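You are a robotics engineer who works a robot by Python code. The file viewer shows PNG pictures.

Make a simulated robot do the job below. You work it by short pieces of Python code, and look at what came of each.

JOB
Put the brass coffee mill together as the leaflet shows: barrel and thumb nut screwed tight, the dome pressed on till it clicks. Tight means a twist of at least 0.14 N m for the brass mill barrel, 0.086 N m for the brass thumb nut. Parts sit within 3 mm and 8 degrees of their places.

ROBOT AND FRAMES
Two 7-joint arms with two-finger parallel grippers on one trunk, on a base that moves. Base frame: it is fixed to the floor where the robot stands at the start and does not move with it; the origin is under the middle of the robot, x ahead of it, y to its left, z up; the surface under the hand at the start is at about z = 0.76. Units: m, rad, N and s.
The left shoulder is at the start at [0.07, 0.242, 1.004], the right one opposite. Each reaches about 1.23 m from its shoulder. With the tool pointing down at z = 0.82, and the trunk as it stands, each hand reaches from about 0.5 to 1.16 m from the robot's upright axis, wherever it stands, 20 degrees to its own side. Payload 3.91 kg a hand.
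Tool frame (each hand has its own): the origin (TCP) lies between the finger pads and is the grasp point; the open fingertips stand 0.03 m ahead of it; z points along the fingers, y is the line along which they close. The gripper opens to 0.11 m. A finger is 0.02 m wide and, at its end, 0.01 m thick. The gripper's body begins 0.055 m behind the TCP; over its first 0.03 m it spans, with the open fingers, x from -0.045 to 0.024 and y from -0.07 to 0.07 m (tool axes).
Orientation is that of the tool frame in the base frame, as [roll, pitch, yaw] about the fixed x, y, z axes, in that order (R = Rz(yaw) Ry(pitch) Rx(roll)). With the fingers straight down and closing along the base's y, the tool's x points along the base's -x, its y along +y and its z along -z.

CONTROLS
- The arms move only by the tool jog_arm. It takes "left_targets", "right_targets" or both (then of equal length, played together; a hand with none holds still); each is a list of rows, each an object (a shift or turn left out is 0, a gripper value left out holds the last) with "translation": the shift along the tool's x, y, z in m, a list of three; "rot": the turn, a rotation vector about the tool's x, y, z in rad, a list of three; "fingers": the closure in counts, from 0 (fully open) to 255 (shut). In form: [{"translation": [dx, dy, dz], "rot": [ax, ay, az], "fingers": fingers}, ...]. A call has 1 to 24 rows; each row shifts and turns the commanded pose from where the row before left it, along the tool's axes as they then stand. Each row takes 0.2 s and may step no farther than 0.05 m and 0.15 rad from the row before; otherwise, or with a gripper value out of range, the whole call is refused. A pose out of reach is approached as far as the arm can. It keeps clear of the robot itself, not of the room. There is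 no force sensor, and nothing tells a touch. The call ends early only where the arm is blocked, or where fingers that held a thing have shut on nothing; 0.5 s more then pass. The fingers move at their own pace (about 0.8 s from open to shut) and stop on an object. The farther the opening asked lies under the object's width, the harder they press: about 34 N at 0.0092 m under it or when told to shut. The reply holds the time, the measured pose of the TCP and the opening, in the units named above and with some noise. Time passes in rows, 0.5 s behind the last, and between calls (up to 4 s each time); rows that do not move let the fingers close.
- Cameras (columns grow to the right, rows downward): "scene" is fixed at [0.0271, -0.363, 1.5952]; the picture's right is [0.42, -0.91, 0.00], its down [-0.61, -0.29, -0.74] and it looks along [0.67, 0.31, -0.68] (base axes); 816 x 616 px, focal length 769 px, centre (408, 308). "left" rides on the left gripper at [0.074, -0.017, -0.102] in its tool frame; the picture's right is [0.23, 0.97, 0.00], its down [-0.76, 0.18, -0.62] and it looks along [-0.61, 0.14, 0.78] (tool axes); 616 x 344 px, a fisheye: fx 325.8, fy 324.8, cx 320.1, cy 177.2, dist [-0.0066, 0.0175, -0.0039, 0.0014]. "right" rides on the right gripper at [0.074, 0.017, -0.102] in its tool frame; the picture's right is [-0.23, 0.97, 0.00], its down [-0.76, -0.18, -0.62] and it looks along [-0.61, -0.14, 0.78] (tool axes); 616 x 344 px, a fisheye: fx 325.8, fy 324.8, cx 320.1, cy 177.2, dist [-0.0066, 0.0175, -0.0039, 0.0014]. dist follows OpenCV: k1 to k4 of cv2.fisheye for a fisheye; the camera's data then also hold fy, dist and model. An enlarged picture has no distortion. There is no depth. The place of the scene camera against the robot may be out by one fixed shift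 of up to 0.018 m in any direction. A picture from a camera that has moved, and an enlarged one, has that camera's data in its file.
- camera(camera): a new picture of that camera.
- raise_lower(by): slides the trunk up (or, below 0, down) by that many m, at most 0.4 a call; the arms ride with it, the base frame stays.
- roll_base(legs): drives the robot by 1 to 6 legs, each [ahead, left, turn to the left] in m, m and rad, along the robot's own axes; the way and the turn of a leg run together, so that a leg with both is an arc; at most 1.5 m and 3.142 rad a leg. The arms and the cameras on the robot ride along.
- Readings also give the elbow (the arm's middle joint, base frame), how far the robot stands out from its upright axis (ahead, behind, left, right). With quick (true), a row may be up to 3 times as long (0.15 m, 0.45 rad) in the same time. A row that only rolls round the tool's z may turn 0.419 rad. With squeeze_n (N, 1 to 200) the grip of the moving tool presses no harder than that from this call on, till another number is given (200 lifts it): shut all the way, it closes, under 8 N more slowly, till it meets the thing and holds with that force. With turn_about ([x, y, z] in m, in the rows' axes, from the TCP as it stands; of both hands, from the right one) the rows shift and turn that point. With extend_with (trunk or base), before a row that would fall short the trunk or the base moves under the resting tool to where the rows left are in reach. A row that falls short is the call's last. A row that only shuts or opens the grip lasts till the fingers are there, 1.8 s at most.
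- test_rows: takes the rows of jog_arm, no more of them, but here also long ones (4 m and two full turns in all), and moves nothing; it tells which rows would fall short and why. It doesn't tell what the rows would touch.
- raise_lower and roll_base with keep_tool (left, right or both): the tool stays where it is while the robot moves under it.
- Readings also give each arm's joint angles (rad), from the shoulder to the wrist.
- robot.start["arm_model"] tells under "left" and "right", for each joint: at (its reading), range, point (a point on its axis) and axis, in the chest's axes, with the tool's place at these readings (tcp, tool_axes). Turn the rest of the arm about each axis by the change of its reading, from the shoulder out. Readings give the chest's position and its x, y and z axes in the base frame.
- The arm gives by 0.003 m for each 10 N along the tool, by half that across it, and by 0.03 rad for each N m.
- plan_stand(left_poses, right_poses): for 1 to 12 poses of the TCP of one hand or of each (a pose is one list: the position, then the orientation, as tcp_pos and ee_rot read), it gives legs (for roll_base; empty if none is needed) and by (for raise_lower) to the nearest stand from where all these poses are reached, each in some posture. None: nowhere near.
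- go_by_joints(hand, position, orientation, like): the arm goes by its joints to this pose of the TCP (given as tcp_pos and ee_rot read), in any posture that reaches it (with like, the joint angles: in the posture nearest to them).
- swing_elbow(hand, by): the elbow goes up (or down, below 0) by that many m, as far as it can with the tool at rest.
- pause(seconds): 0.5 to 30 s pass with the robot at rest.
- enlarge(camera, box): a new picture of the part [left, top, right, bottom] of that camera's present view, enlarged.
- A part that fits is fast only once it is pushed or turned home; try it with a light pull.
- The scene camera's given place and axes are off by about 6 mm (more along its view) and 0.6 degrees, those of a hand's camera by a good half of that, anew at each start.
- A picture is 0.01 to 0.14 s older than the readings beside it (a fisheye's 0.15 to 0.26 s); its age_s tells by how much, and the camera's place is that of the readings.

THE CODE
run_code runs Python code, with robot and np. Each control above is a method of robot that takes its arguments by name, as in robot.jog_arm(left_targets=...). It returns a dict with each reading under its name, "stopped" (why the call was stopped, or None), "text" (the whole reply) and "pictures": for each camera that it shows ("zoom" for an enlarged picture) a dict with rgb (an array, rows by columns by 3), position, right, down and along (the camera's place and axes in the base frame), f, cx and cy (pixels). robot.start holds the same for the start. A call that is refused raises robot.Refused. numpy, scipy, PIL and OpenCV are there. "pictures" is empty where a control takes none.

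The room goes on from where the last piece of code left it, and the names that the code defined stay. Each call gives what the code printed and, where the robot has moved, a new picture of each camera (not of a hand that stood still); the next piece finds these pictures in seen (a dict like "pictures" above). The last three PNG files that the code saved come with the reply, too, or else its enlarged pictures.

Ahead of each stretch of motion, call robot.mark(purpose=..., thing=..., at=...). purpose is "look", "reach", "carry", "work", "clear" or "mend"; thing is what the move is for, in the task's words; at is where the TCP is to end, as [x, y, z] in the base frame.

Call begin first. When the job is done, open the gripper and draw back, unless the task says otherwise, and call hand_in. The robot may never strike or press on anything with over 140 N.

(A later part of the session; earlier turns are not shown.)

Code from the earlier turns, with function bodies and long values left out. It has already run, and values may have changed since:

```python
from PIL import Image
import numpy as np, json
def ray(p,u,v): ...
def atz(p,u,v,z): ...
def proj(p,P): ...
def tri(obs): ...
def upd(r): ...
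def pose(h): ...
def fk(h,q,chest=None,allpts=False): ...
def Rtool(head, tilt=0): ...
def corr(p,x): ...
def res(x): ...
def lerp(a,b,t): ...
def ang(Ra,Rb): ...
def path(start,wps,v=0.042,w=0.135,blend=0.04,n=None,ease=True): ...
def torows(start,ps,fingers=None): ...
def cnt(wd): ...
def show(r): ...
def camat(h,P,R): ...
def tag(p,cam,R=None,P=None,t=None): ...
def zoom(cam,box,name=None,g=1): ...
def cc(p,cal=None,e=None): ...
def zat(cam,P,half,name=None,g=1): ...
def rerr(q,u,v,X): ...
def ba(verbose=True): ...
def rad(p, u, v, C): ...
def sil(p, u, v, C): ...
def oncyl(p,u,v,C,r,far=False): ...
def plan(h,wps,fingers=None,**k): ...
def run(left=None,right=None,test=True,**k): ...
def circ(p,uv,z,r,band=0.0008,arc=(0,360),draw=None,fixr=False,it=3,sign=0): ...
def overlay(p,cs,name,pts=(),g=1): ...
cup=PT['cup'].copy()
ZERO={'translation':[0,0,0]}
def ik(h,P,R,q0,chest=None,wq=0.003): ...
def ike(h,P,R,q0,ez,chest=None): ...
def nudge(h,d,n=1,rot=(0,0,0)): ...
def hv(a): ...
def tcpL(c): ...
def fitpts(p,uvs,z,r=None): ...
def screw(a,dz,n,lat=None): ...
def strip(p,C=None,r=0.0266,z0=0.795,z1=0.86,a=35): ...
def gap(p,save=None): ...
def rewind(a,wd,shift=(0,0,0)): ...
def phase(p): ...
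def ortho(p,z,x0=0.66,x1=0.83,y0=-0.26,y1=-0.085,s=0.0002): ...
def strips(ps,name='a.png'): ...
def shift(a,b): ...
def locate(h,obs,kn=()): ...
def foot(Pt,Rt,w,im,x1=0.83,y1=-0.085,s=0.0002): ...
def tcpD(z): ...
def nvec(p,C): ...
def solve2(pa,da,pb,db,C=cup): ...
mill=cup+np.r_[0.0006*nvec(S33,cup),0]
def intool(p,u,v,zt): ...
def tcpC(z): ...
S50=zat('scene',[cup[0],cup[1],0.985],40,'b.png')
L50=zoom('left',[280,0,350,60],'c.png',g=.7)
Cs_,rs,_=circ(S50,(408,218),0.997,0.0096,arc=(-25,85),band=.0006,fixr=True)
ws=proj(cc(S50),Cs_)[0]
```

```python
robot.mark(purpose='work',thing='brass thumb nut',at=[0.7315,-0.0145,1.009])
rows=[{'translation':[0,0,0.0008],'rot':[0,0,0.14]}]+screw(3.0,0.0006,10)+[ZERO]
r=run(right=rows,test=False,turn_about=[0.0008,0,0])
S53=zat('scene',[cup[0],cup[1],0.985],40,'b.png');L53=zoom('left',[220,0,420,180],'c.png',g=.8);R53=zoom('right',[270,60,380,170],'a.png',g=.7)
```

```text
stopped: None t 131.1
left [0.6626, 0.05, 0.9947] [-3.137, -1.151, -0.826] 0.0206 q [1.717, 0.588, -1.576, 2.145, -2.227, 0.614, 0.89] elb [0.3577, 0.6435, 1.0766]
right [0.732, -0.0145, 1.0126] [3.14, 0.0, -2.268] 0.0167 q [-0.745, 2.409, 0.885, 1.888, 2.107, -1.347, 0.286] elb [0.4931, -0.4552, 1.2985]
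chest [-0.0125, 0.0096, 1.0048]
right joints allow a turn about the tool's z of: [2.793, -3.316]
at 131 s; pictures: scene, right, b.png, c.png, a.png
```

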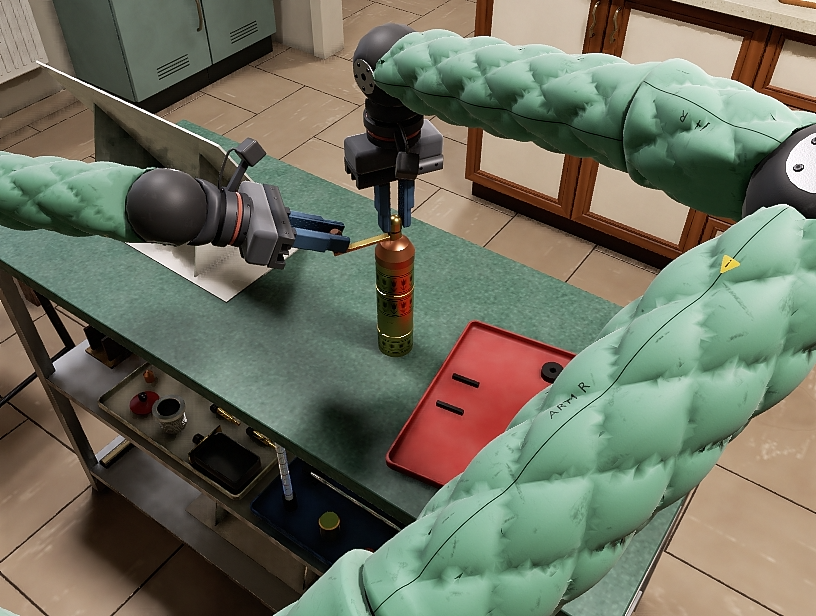

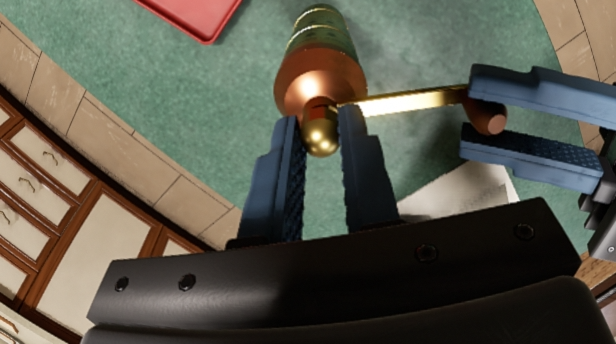

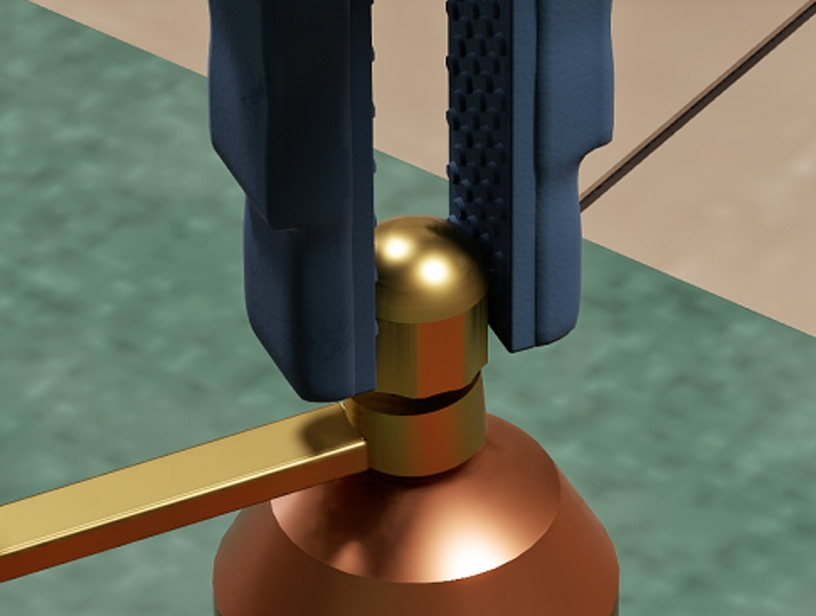

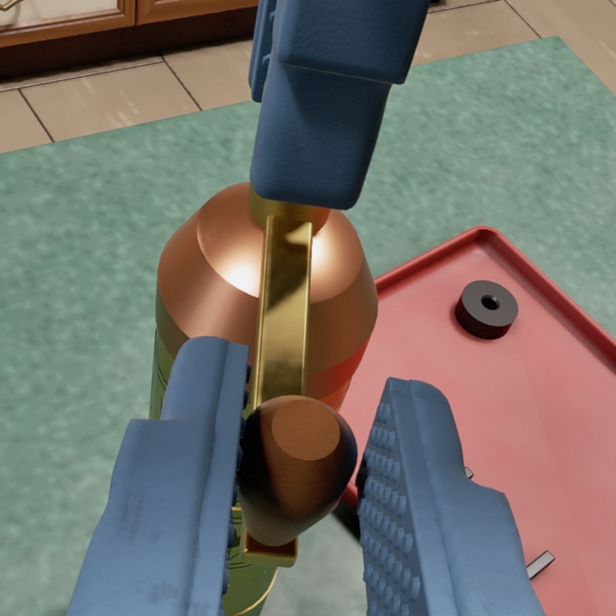

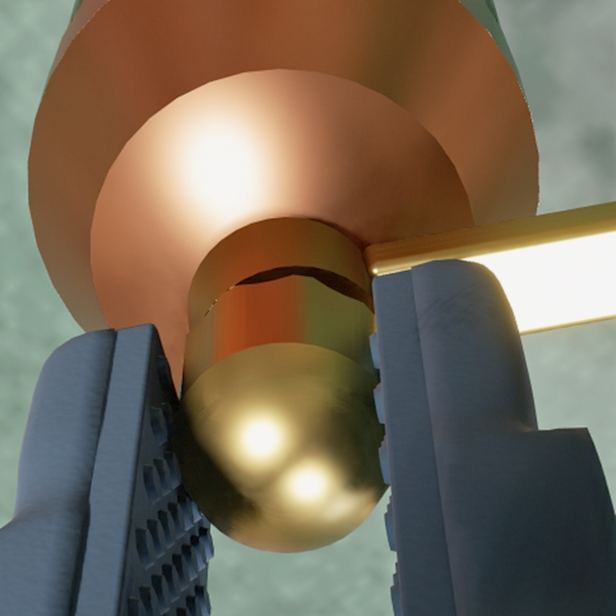

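```python
r=run(right=screw(2.55,0.0002,8),test=False,turn_about=[0.0008,0,0])
S54=zat('scene',[cup[0],cup[1],0.985],40,'a.png')
r=run(right=[{'translation':[0,0,-0.0012]}]+rewind(5.69,0.029,(0.0008,0,0))[:-1],test=False)
S55=zat('scene',[cup[0],cup[1],0.985],40,'b.png');R55=zoom('right',[250,60,400,180],'c.png',g=.7)
```

```text
stopped: None t 133.1
left [0.6611, 0.0513, 0.9955] [-3.137, -1.153, -0.826] 0.0206 q [1.717, 0.588, -1.576, 2.145, -2.227, 0.614, 0.89] elb [0.3577, 0.6435, 1.0766]
right [0.7316, -0.0149, 1.0122] [-3.138, 0.002, 1.463] 0.0167 q [-0.695, 2.442, 0.808, 1.888, 2.15, -1.3, 2.806] elb [0.4843, -0.4417, 1.3199]
chest [-0.0133, 0.0109, 1.0055]
right joints allow a turn about the tool's z of: [0.175, -5.934]
stopped: None t 137.3
left [0.6619, 0.0516, 0.9959] [-3.137, -1.151, -0.826] 0.0206 q [1.716, 0.588, -1.574, 2.147, -2.231, 0.616, 0.892] elb [0.3577, 0.6435, 1.0766]
right [0.732, -0.0147, 1.0114] [-3.139, 0.0, 0.869] 0.029 q [-1.031, 2.299, 1.272, 1.892, 1.934, -1.566, -2.745] elb [0.5359, -0.4803, 1.1932]
chest [-0.0115, 0.0093, 1.0056]
right joints allow a turn about the tool's z of: [5.934, -0.175]
at 137 s; pictures: scene, right, a.png, b.png, c.png
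```

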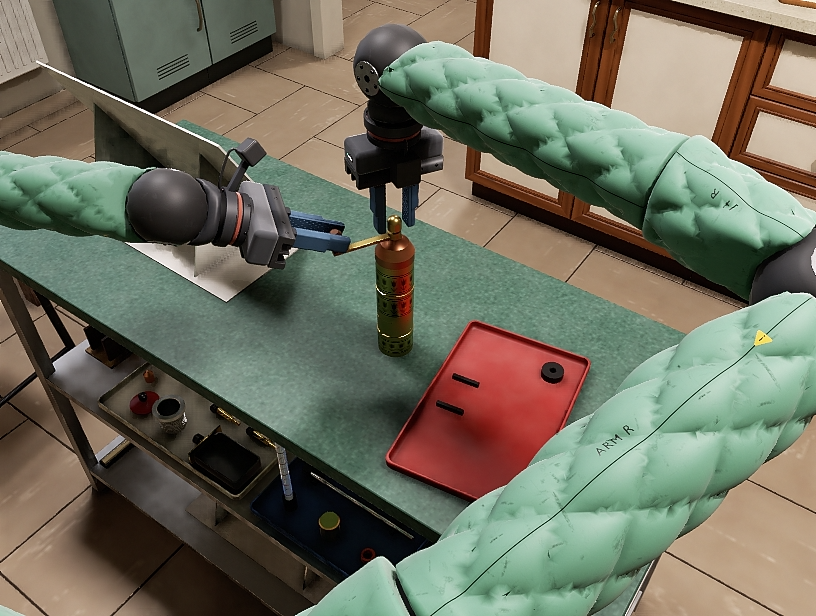

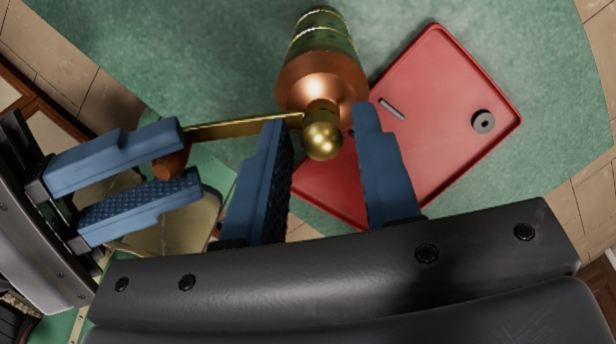

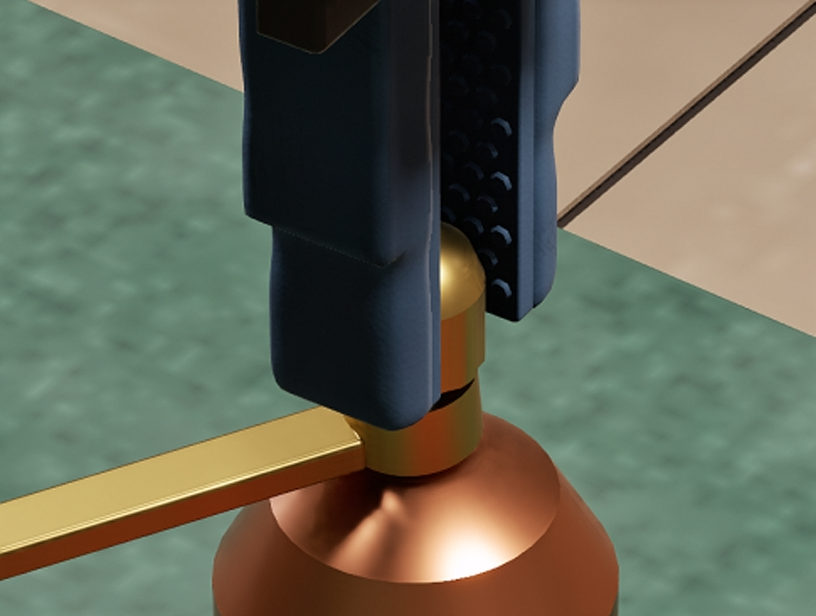

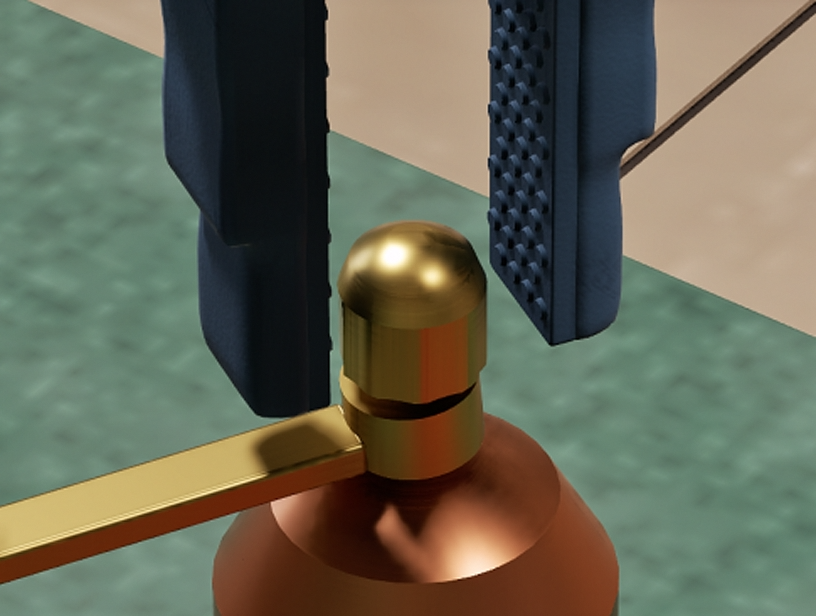

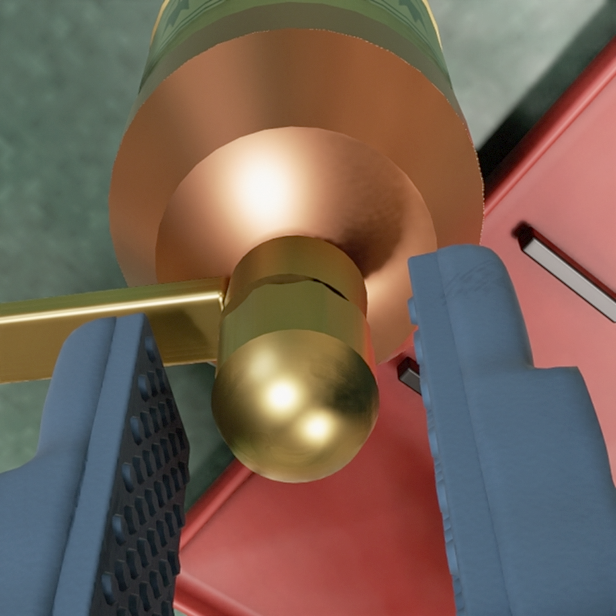

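```python
r=run(right=[{'translation':[-0.0003,0.0004,0],'fingers':255},{'fingers':255},ZERO]+screw(5.7,0.001,16),test=False)
S56=zat('scene',[cup[0],cup[1],0.985],40,'a.png');R56=zoom('right',[250,60,400,180],'c.png',g=.7)
```

```text
stopped: None t 141.8
left [0.6619, 0.0511, 0.9948] [-3.137, -1.153, -0.826] 0.0206 q [1.717, 0.588, -1.576, 2.145, -2.227, 0.614, 0.89] elb [0.3577, 0.6435, 1.0766]
right [0.731, -0.0128, 1.0098] [-3.14, -0.001, 1.451] 0.0176 q [-0.672, 2.459, 0.773, 1.89, 2.171, -1.274, 2.805] elb [0.4818, -0.4393, 1.3323]
chest [-0.013, 0.0106, 1.004]
right joints allow a turn about the tool's z of: [0.175, -5.934]
at 142 s; pictures: scene, right, a.png, c.png
```

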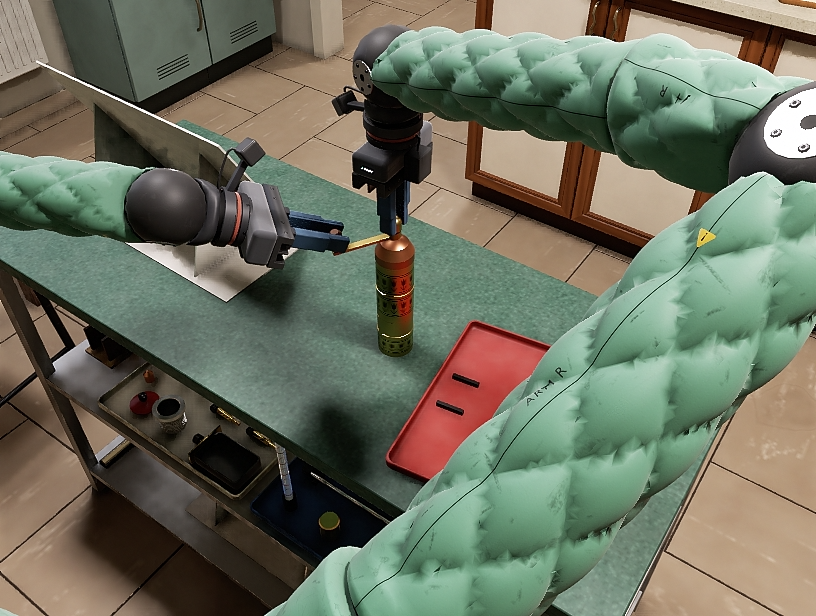

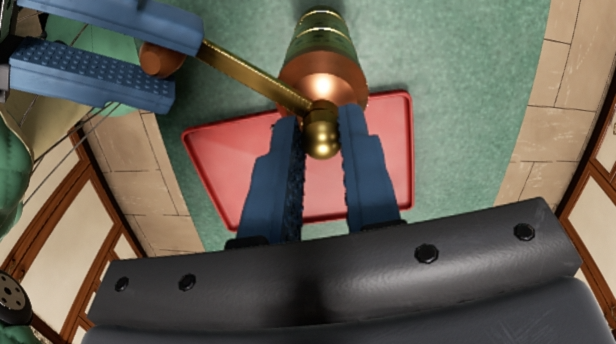

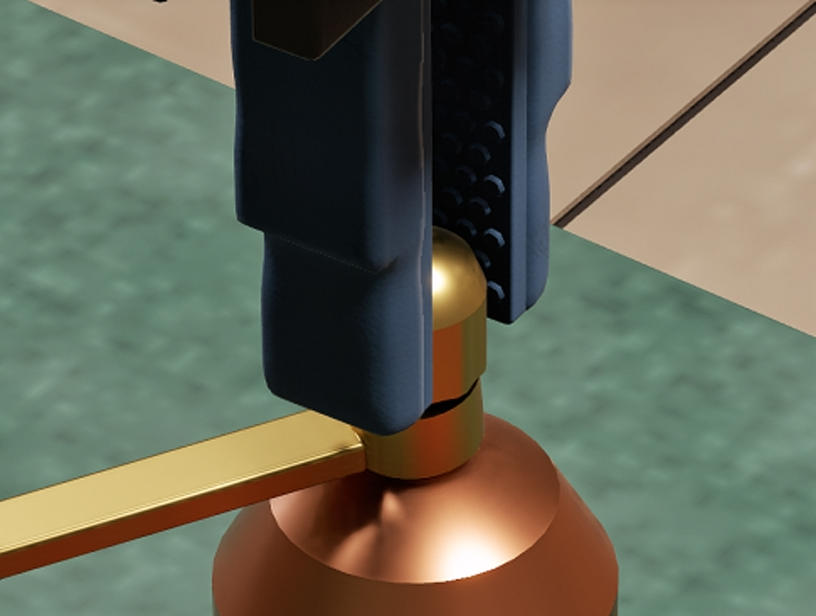

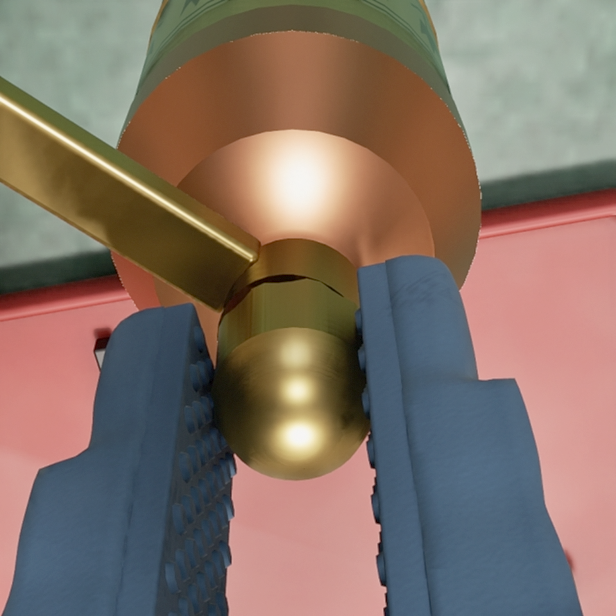

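```python
r=run(right=rewind(5.7,0.029)[:-1],test=False)
S57=zat('scene',[cup[0],cup[1],0.985],40,'b.png');R57=zoom('right',[250,60,400,180],'c.png',g=.7)
```

```text
stopped: None t 145.9
left [0.6623, 0.0506, 0.9947] [-3.137, -1.151, -0.826] 0.0206 q [1.719, 0.588, -1.574, 2.145, -2.225, 0.616, 0.892] elb [0.3564, 0.6453, 1.0755]
right [0.7307, -0.0148, 1.0093] [-3.14, -0.004, 0.866] 0.0286 q [-1.016, 2.299, 1.251, 1.895, 1.937, -1.55, -2.745] elb [0.5347, -0.4836, 1.197]
chest [-0.0109, 0.0099, 1.0047]
right joints allow a turn about the tool's z of: [5.934, -0.175]
at 146 s; pictures: scene, right, b.png, c.png
```

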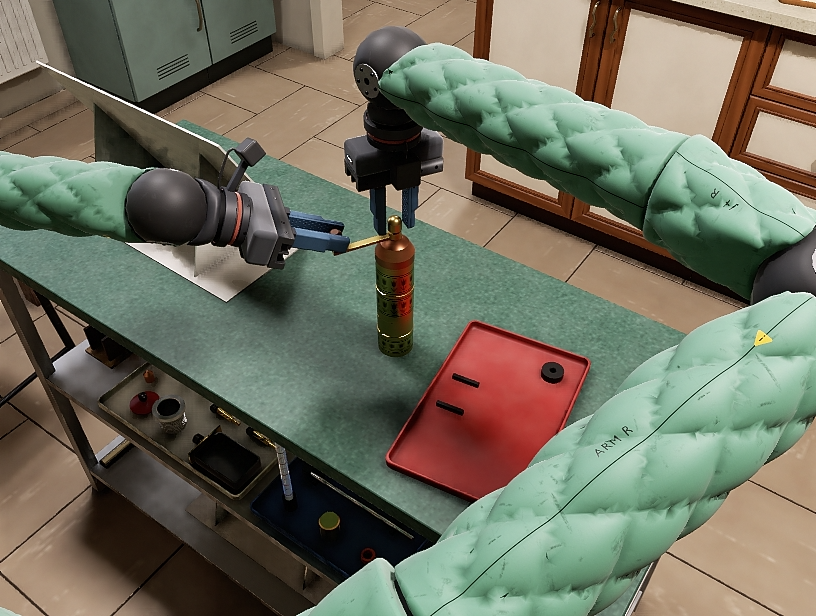

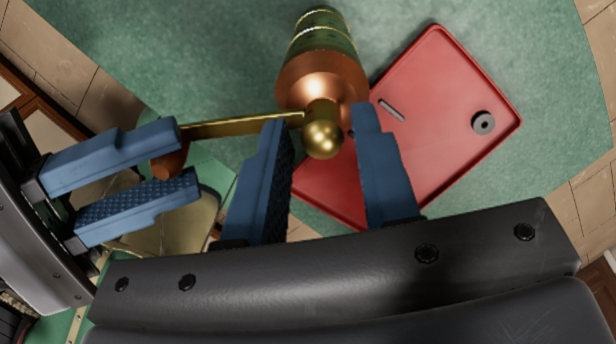

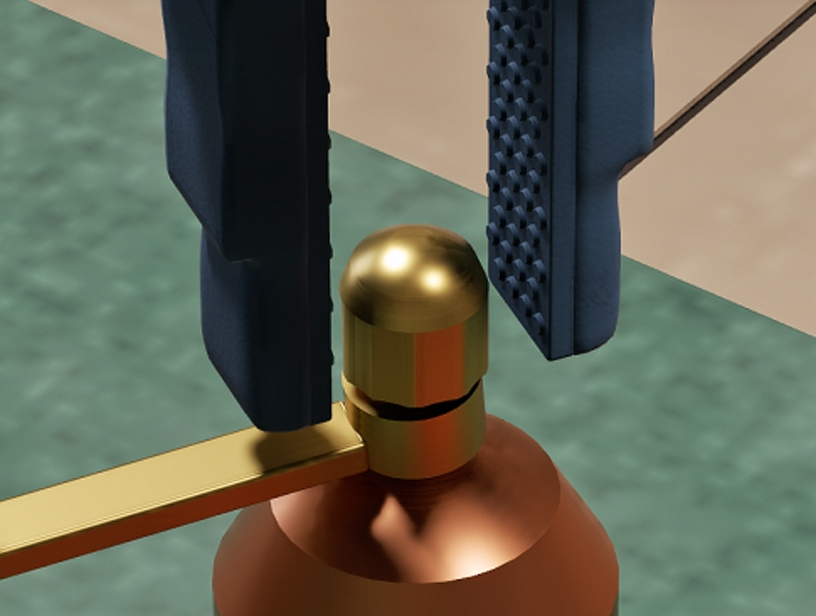

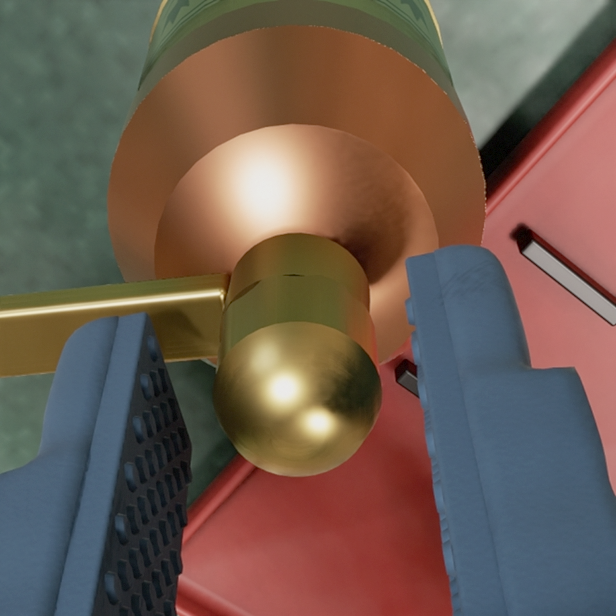

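```python
r=run(right=[{'translation':[0,0.0005,-0.0006],'fingers':255},{'fingers':255},ZERO]+screw(5.7,0.0007,16),test=False)
R58=zoom('right',[250,60,400,180],'a.png',g=.7)
r=run(right=rewind(5.7,0.029)[:-1],test=False)
S59=zat('scene',[cup[0],cup[1],0.985],40,'b.png');R59=zoom('right',[250,60,400,180],'c.png',g=.7)
```

```text
stopped: None t 150.4
left [0.6619, 0.0509, 0.9949] [-3.137, -1.153, -0.826] 0.0206 q [1.719, 0.588, -1.574, 2.147, -2.227, 0.616, 0.892] elb [0.3608, 0.644, 1.0732]
right [0.7317, -0.0159, 1.0085] [-3.137, 0.0, 1.457] 0.0178 q [-0.688, 2.445, 0.796, 1.894, 2.155, -1.29, 2.81] elb [0.4833, -0.4401, 1.3228]
chest [-0.0113, 0.0104, 1.0047]
right joints allow a turn about the tool's z of: [0.175, -5.934]
stopped: None t 154.9
left [0.6619, 0.049, 0.9953] [-3.137, -1.151, -0.826] 0.0206 q [1.717, 0.588, -1.574, 2.147, -2.229, 0.616, 0.892] elb [0.3608, 0.644, 1.0732]
right [0.7316, -0.0153, 1.0097] [-3.137, 0.0, 0.869] 0.029 q [-1.021, 2.299, 1.257, 1.892, 1.939, -1.557, -2.749] elb [0.5378, -0.4828, 1.1993]
chest [-0.0116, 0.0096, 1.0049]
right joints allow a turn about the tool's z of: [5.934, -0.175]
at 155 s; pictures: scene, a.png, b.png, c.png
```

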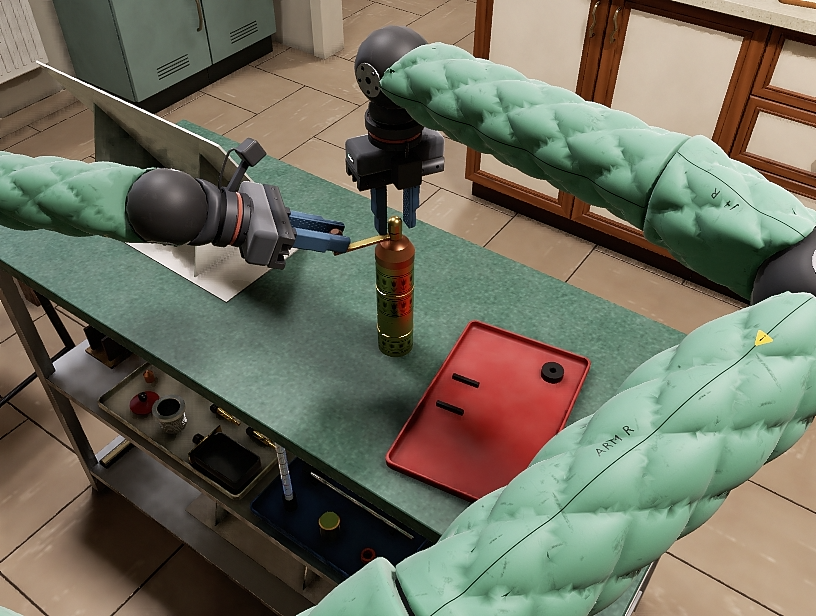

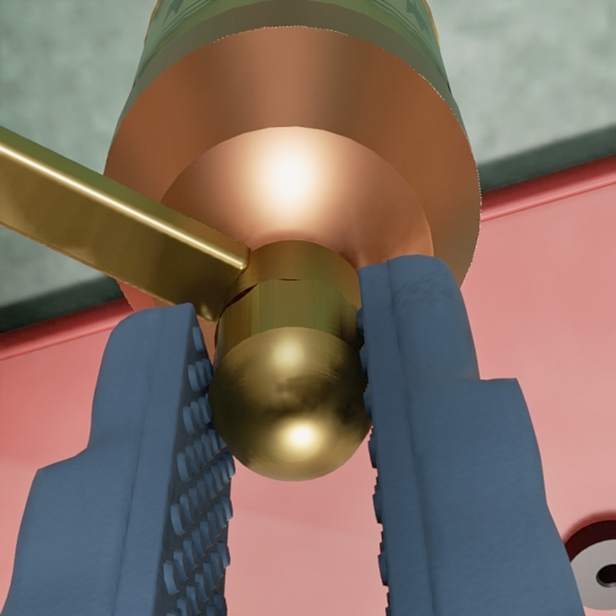

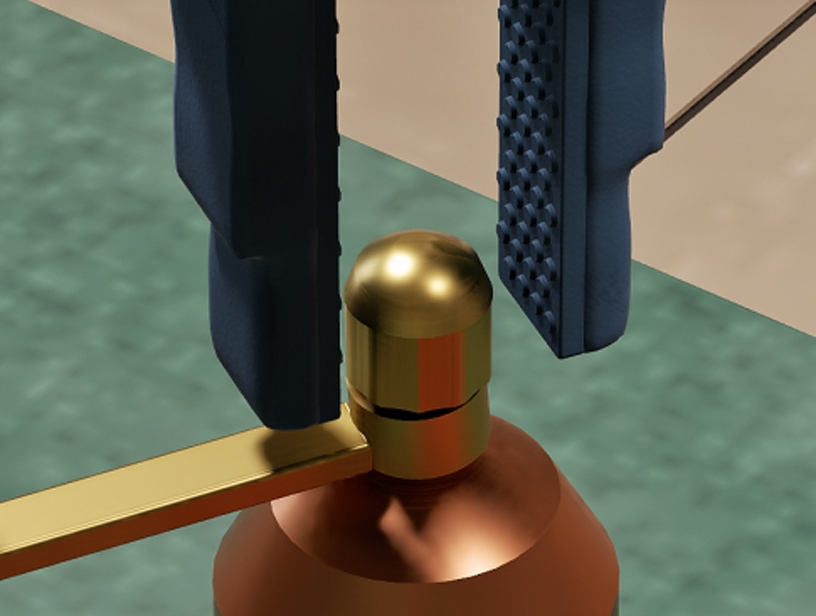

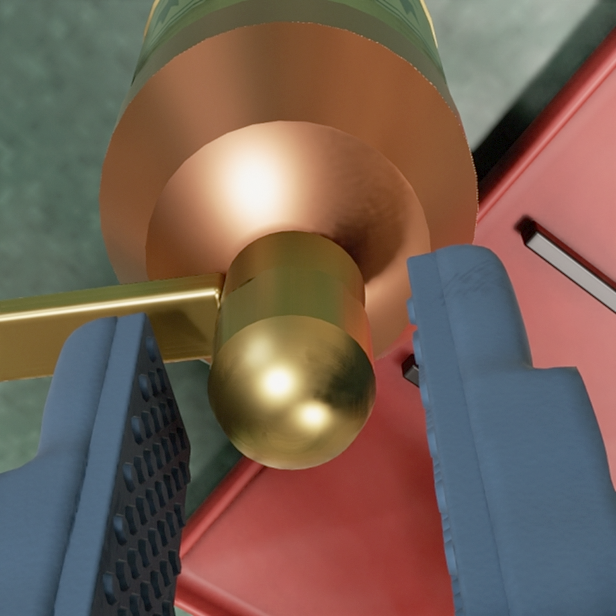

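```python
r=run(right=[{'translation':[0,-0.0004,0],'fingers':255},{'fingers':255},ZERO],test=False)
R60a=zoom('right',[285,95,360,170])
r=run(right=screw(5.7,0.0009,17)+[ZERO],test=False)
R60=zoom('right',[285,95,360,170]);Image.fromarray((255*(np.hstack([R60a['rgb'],R60['rgb']])/255.)**.6).astype('uint8')).save('a.png')
S60=zat('scene',[cup[0],cup[1],0.985],40,'b.png');L60=zoom('left',[220,0,420,180],'c.png',g=.8)
```

```text
stopped: None t 155.9
left [0.6617, 0.0491, 0.9955] [-3.137, -1.151, -0.826] 0.0206 q [1.717, 0.588, -1.574, 2.147, -2.227, 0.616, 0.892] elb [0.3578, 0.6461, 1.0753]
right [0.7305, -0.0155, 1.009] [3.139, 0.004, 0.868] 0.0176 q [-1.002, 2.304, 1.234, 1.894, 1.944, -1.55, -2.749] elb [0.5339, -0.4807, 1.2015]
chest [-0.0117, 0.0097, 1.0044]
right joints allow a turn about the tool's z of: [5.934, -0.175]
stopped: None t 159.7
left [0.6601, 0.0503, 0.9953] [-3.135, -1.152, -0.823] 0.0206 q [1.719, 0.588, -1.576, 2.145, -2.225, 0.614, 0.89] elb [0.3555, 0.6422, 1.0745]
right [0.7308, -0.0147, 1.0093] [3.141, -0.002, 1.454] 0.0176 q [-0.656, 2.471, 0.747, 1.892, 2.187, -1.257, 2.789] elb [0.4741, -0.4324, 1.3358]
chest [-0.0119, 0.0099, 1.0038]
right joints allow a turn about the tool's z of: [0.175, -5.934]
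at 160 s; pictures: scene, right, a.png, b.png, c.png
```

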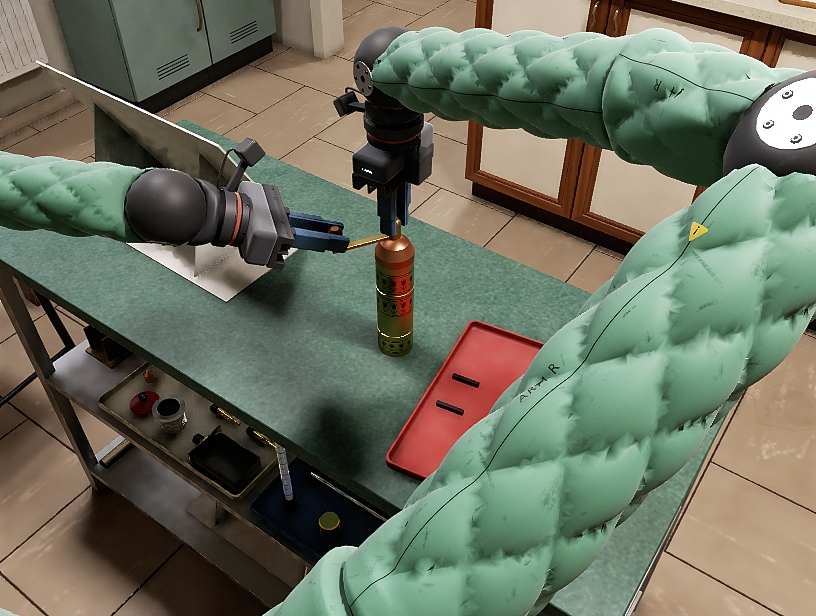

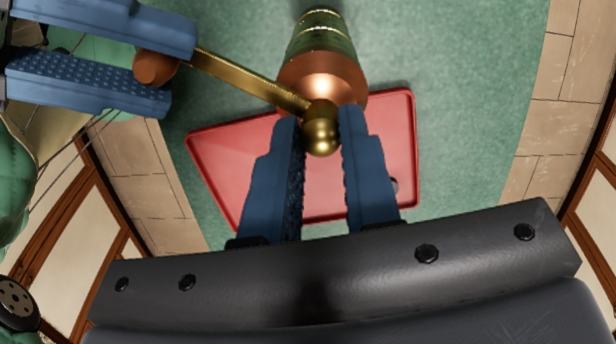

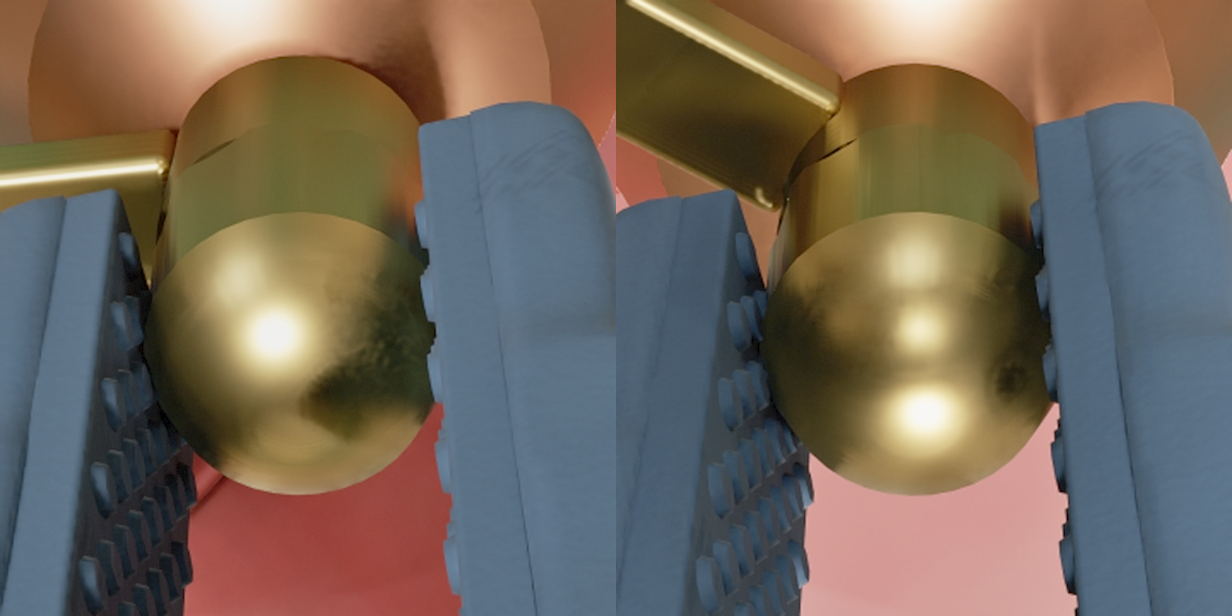

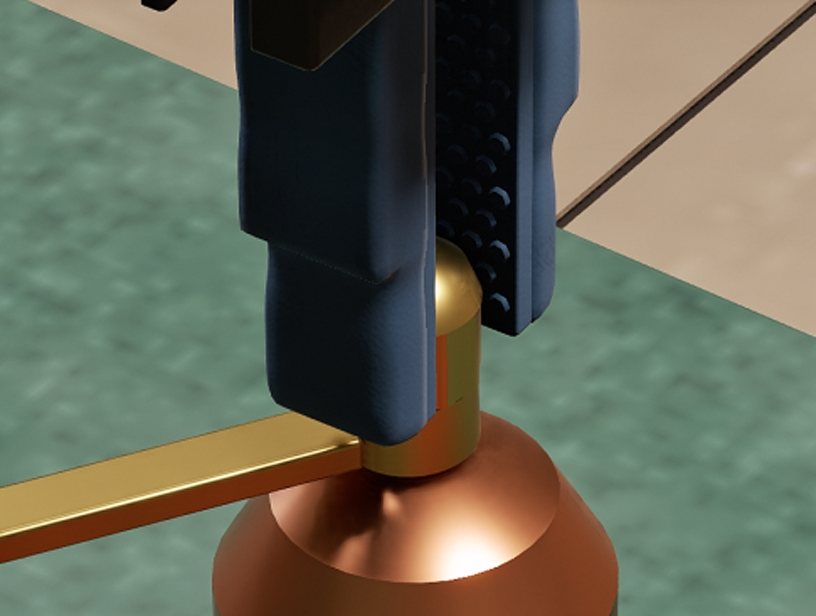

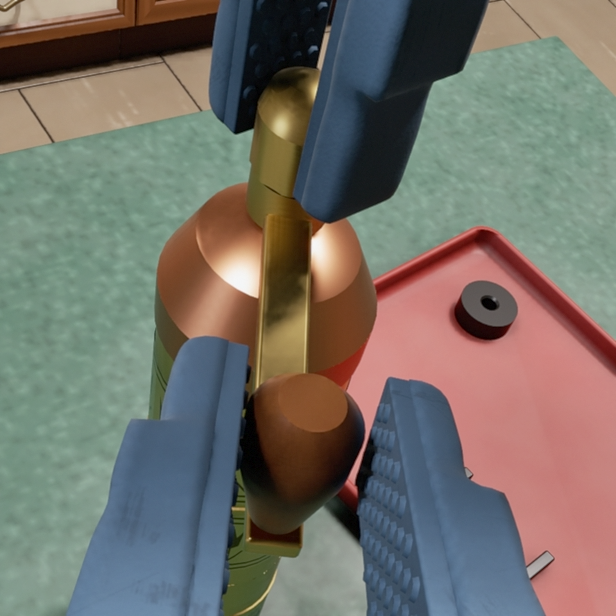

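```python
r=run(right=rewind(3.6,0.029,(0,0,-0.0006)),test=False)
r=run(right=screw(1.3,0.0002,6)+[ZERO],test=False)
R61=zoom('right',[285,95,360,170]);Image.fromarray((255*(np.hstack([R60['rgb'],R61['rgb']])/255.)**.6).astype('uint8')).save('a.png')
S61=zat('scene',[cup[0],cup[1],0.985],40,'b.png');L61=zoom('left',[220,0,420,180],'c.png',g=.8)
```

```text
stopped: None t 163.4
left [0.6602, 0.05, 0.9953] [-3.137, -1.15, -0.826] 0.0206 q [1.719, 0.588, -1.574, 2.147, -2.227, 0.616, 0.892] elb [0.3594, 0.6449, 1.0757]
right [0.7311, -0.0152, 1.0081] [-3.138, -0.004, -1.224] 0.0177 q [-0.949, 2.318, 1.164, 1.895, 1.965, -1.506, -0.67] elb [0.5308, -0.4783, 1.2201]
chest [-0.0111, 0.0105, 1.0058]
right joints allow a turn about the tool's z of: [3.84, -2.269]
stopped: None t 165.0
left [0.6602, 0.05, 0.9954] [-3.137, -1.15, -0.826] 0.0206 q [1.719, 0.588, -1.574, 2.147, -2.227, 0.616, 0.892] elb [0.3582, 0.6457, 1.0743]
right [0.731, -0.0158, 1.008] [3.141, 0.002, -2.531] 0.0176 q [-0.799, 2.375, 0.958, 1.895, 2.059, -1.388, 0.576] elb [0.503, -0.4643, 1.2778]
chest [-0.0113, 0.0106, 1.0057]
right joints allow a turn about the tool's z of: [2.618, -3.665]
at 165 s; pictures: scene, right, a.png, b.png, c.png
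```

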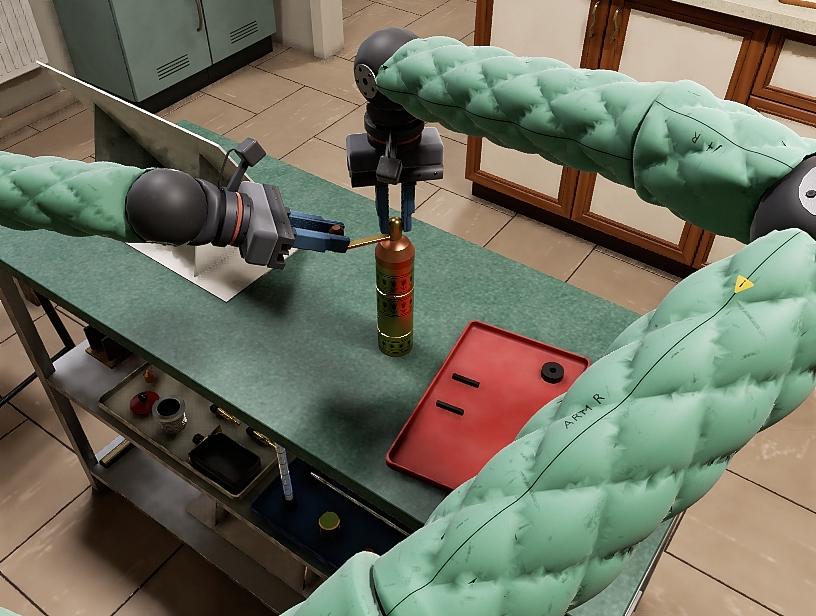

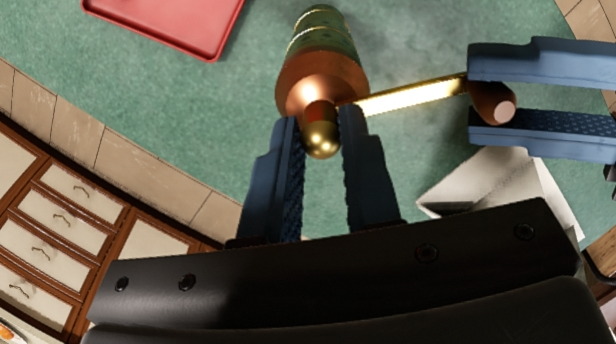

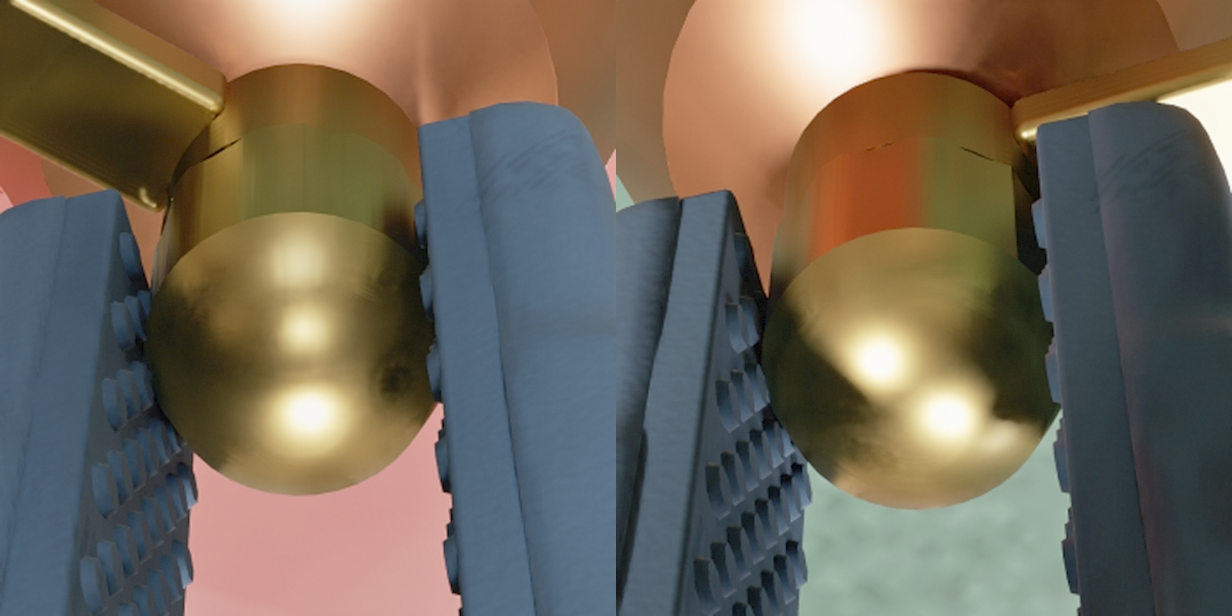

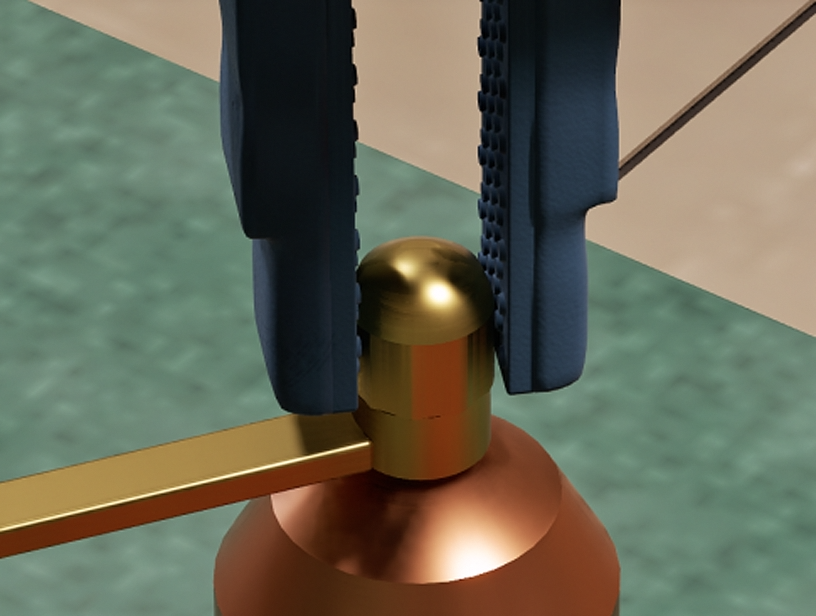

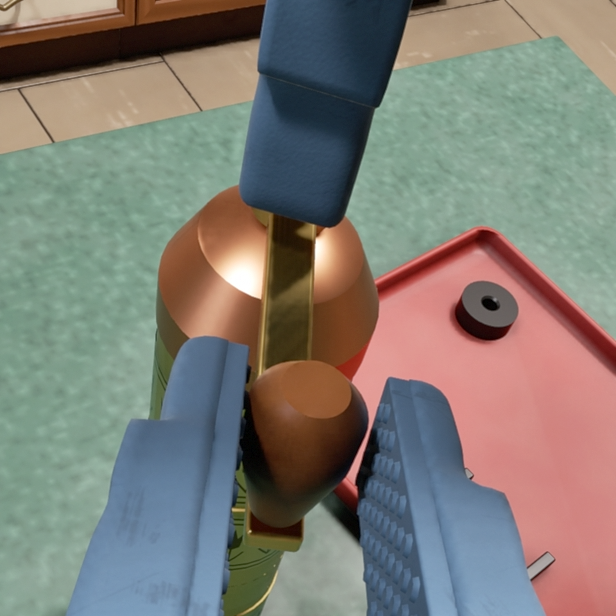

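```python
Lb0=zoom('left',[340,40,500,110])
r=run(right=screw(0.7,0.0,4)+[ZERO],test=False)
R62=zoom('right',[285,95,360,170]);Image.fromarray((255*(np.hstack([R61['rgb'],R62['rgb']])/255.)**.6).astype('uint8')).save('a.png')
S62=zat('scene',[cup[0],cup[1],0.985],40,'b.png');L62=zoom('left',[220,0,420,180],'c.png',g=.8)
```

```text
stopped: None t 166.1
left [0.6602, 0.0501, 0.9954] [-3.137, -1.152, -0.826] 0.0206 q [1.719, 0.588, -1.574, 2.147, -2.227, 0.616, 0.892] elb [0.3582, 0.6457, 1.0743]
right [0.731, -0.0151, 1.0086] [-3.14, -0.001, 3.051] 0.0176 q [-0.724, 2.419, 0.852, 1.894, 2.121, -1.325, 1.237] elb [0.4895, -0.4499, 1.3054]
chest [-0.0113, 0.0107, 1.0058]
right joints allow a turn about the tool's z of: [1.745, -4.363]
at 166 s; pictures: scene, right, a.png, b.png, c.png
```

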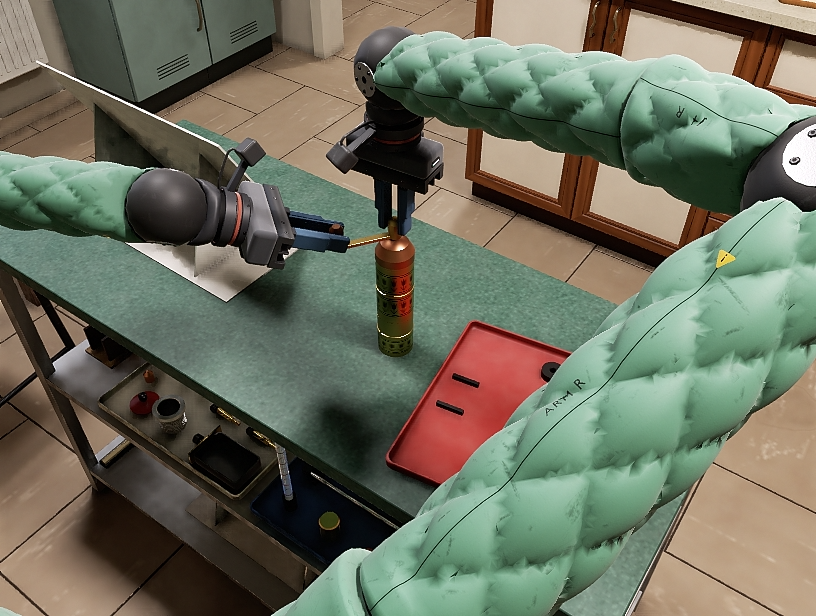

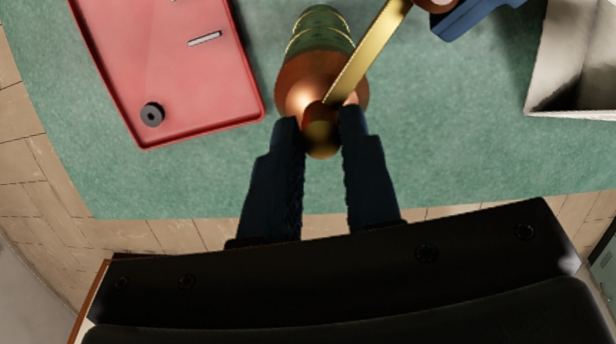

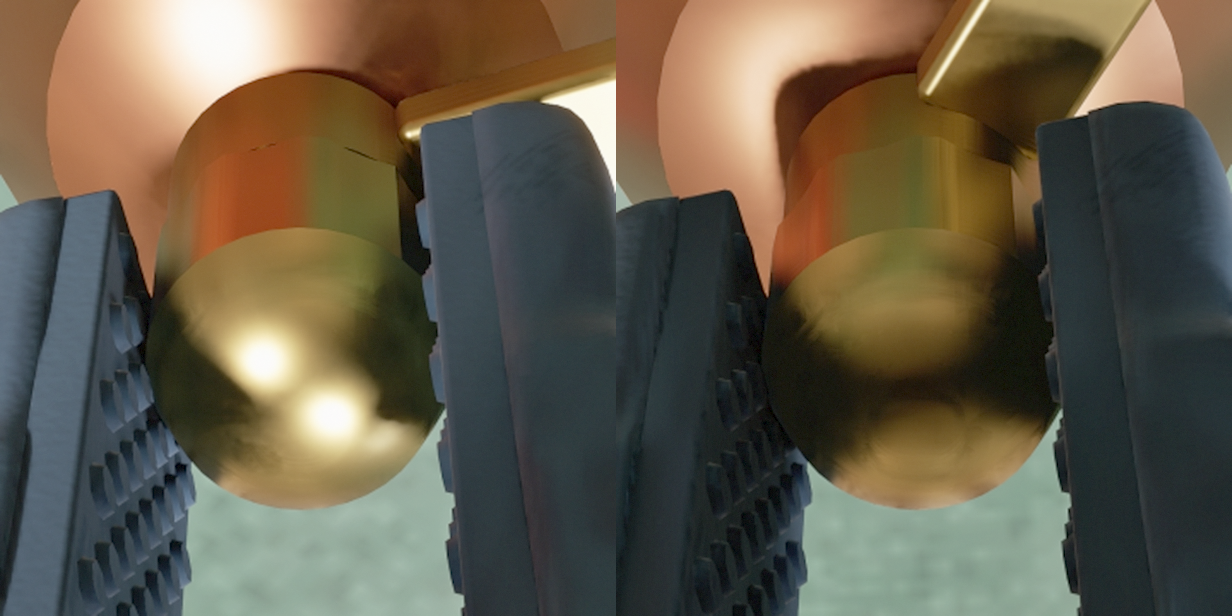

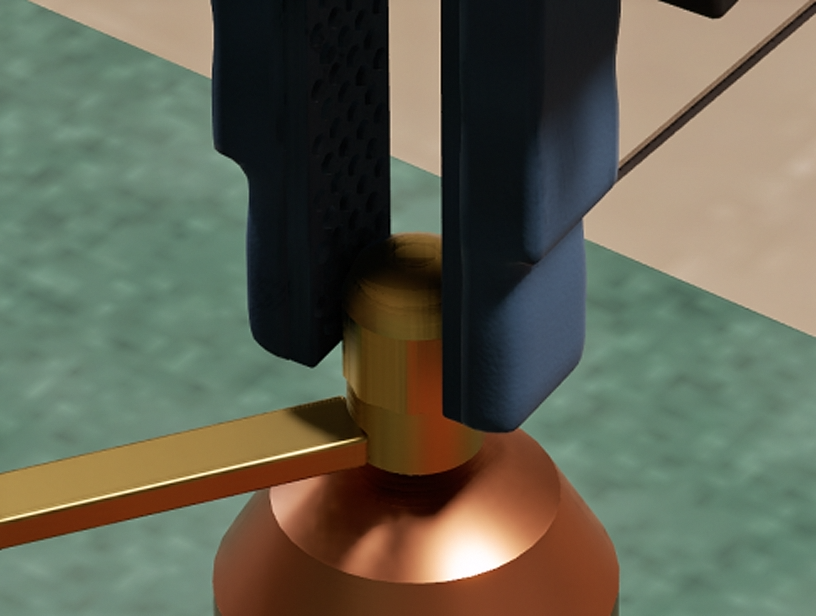

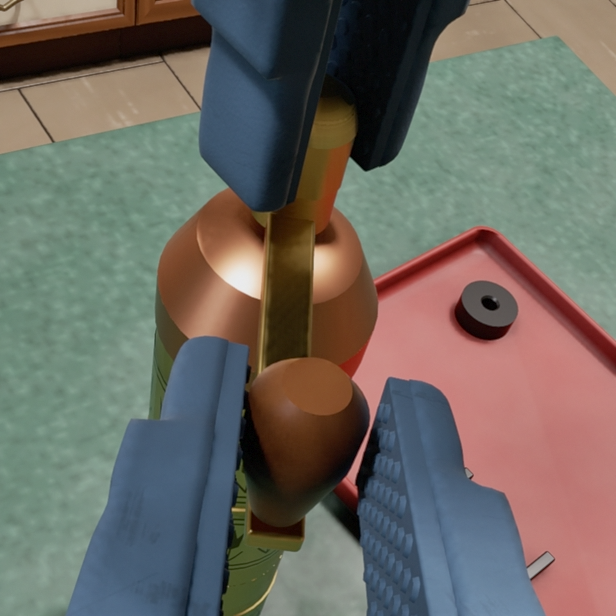

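```python
r=run(right=screw(0.785,0.0,5)+[ZERO],test=False)
R63=zoom('right',[285,95,360,170]);Image.fromarray((255*(np.hstack([R62['rgb'],R63['rgb']])/255.)**.6).astype('uint8')).save('a.png')
S63=zat('scene',[cup[0],cup[1],0.985],40,'b.png');L63=zoom('left',[220,0,420,180],'c.png',g=.8)
```

```text
stopped: None t 167.6
left [0.6602, 0.0502, 0.9956] [-3.137, -1.152, -0.826] 0.0206 q [1.719, 0.588, -1.574, 2.147, -2.225, 0.616, 0.892] elb [0.3571, 0.6445, 1.075]
right [0.7305, -0.015, 1.0085] [-3.139, 0.002, 2.268] 0.0176 q [-0.726, 2.419, 0.855, 1.895, 2.117, -1.328, 2.025] elb [0.491, -0.4491, 1.3072]
chest [-0.0113, 0.0107, 1.0055]
right joints allow a turn about the tool's z of: [1.047, -5.061]
at 168 s; pictures: scene, right, a.png, b.png, c.png
```

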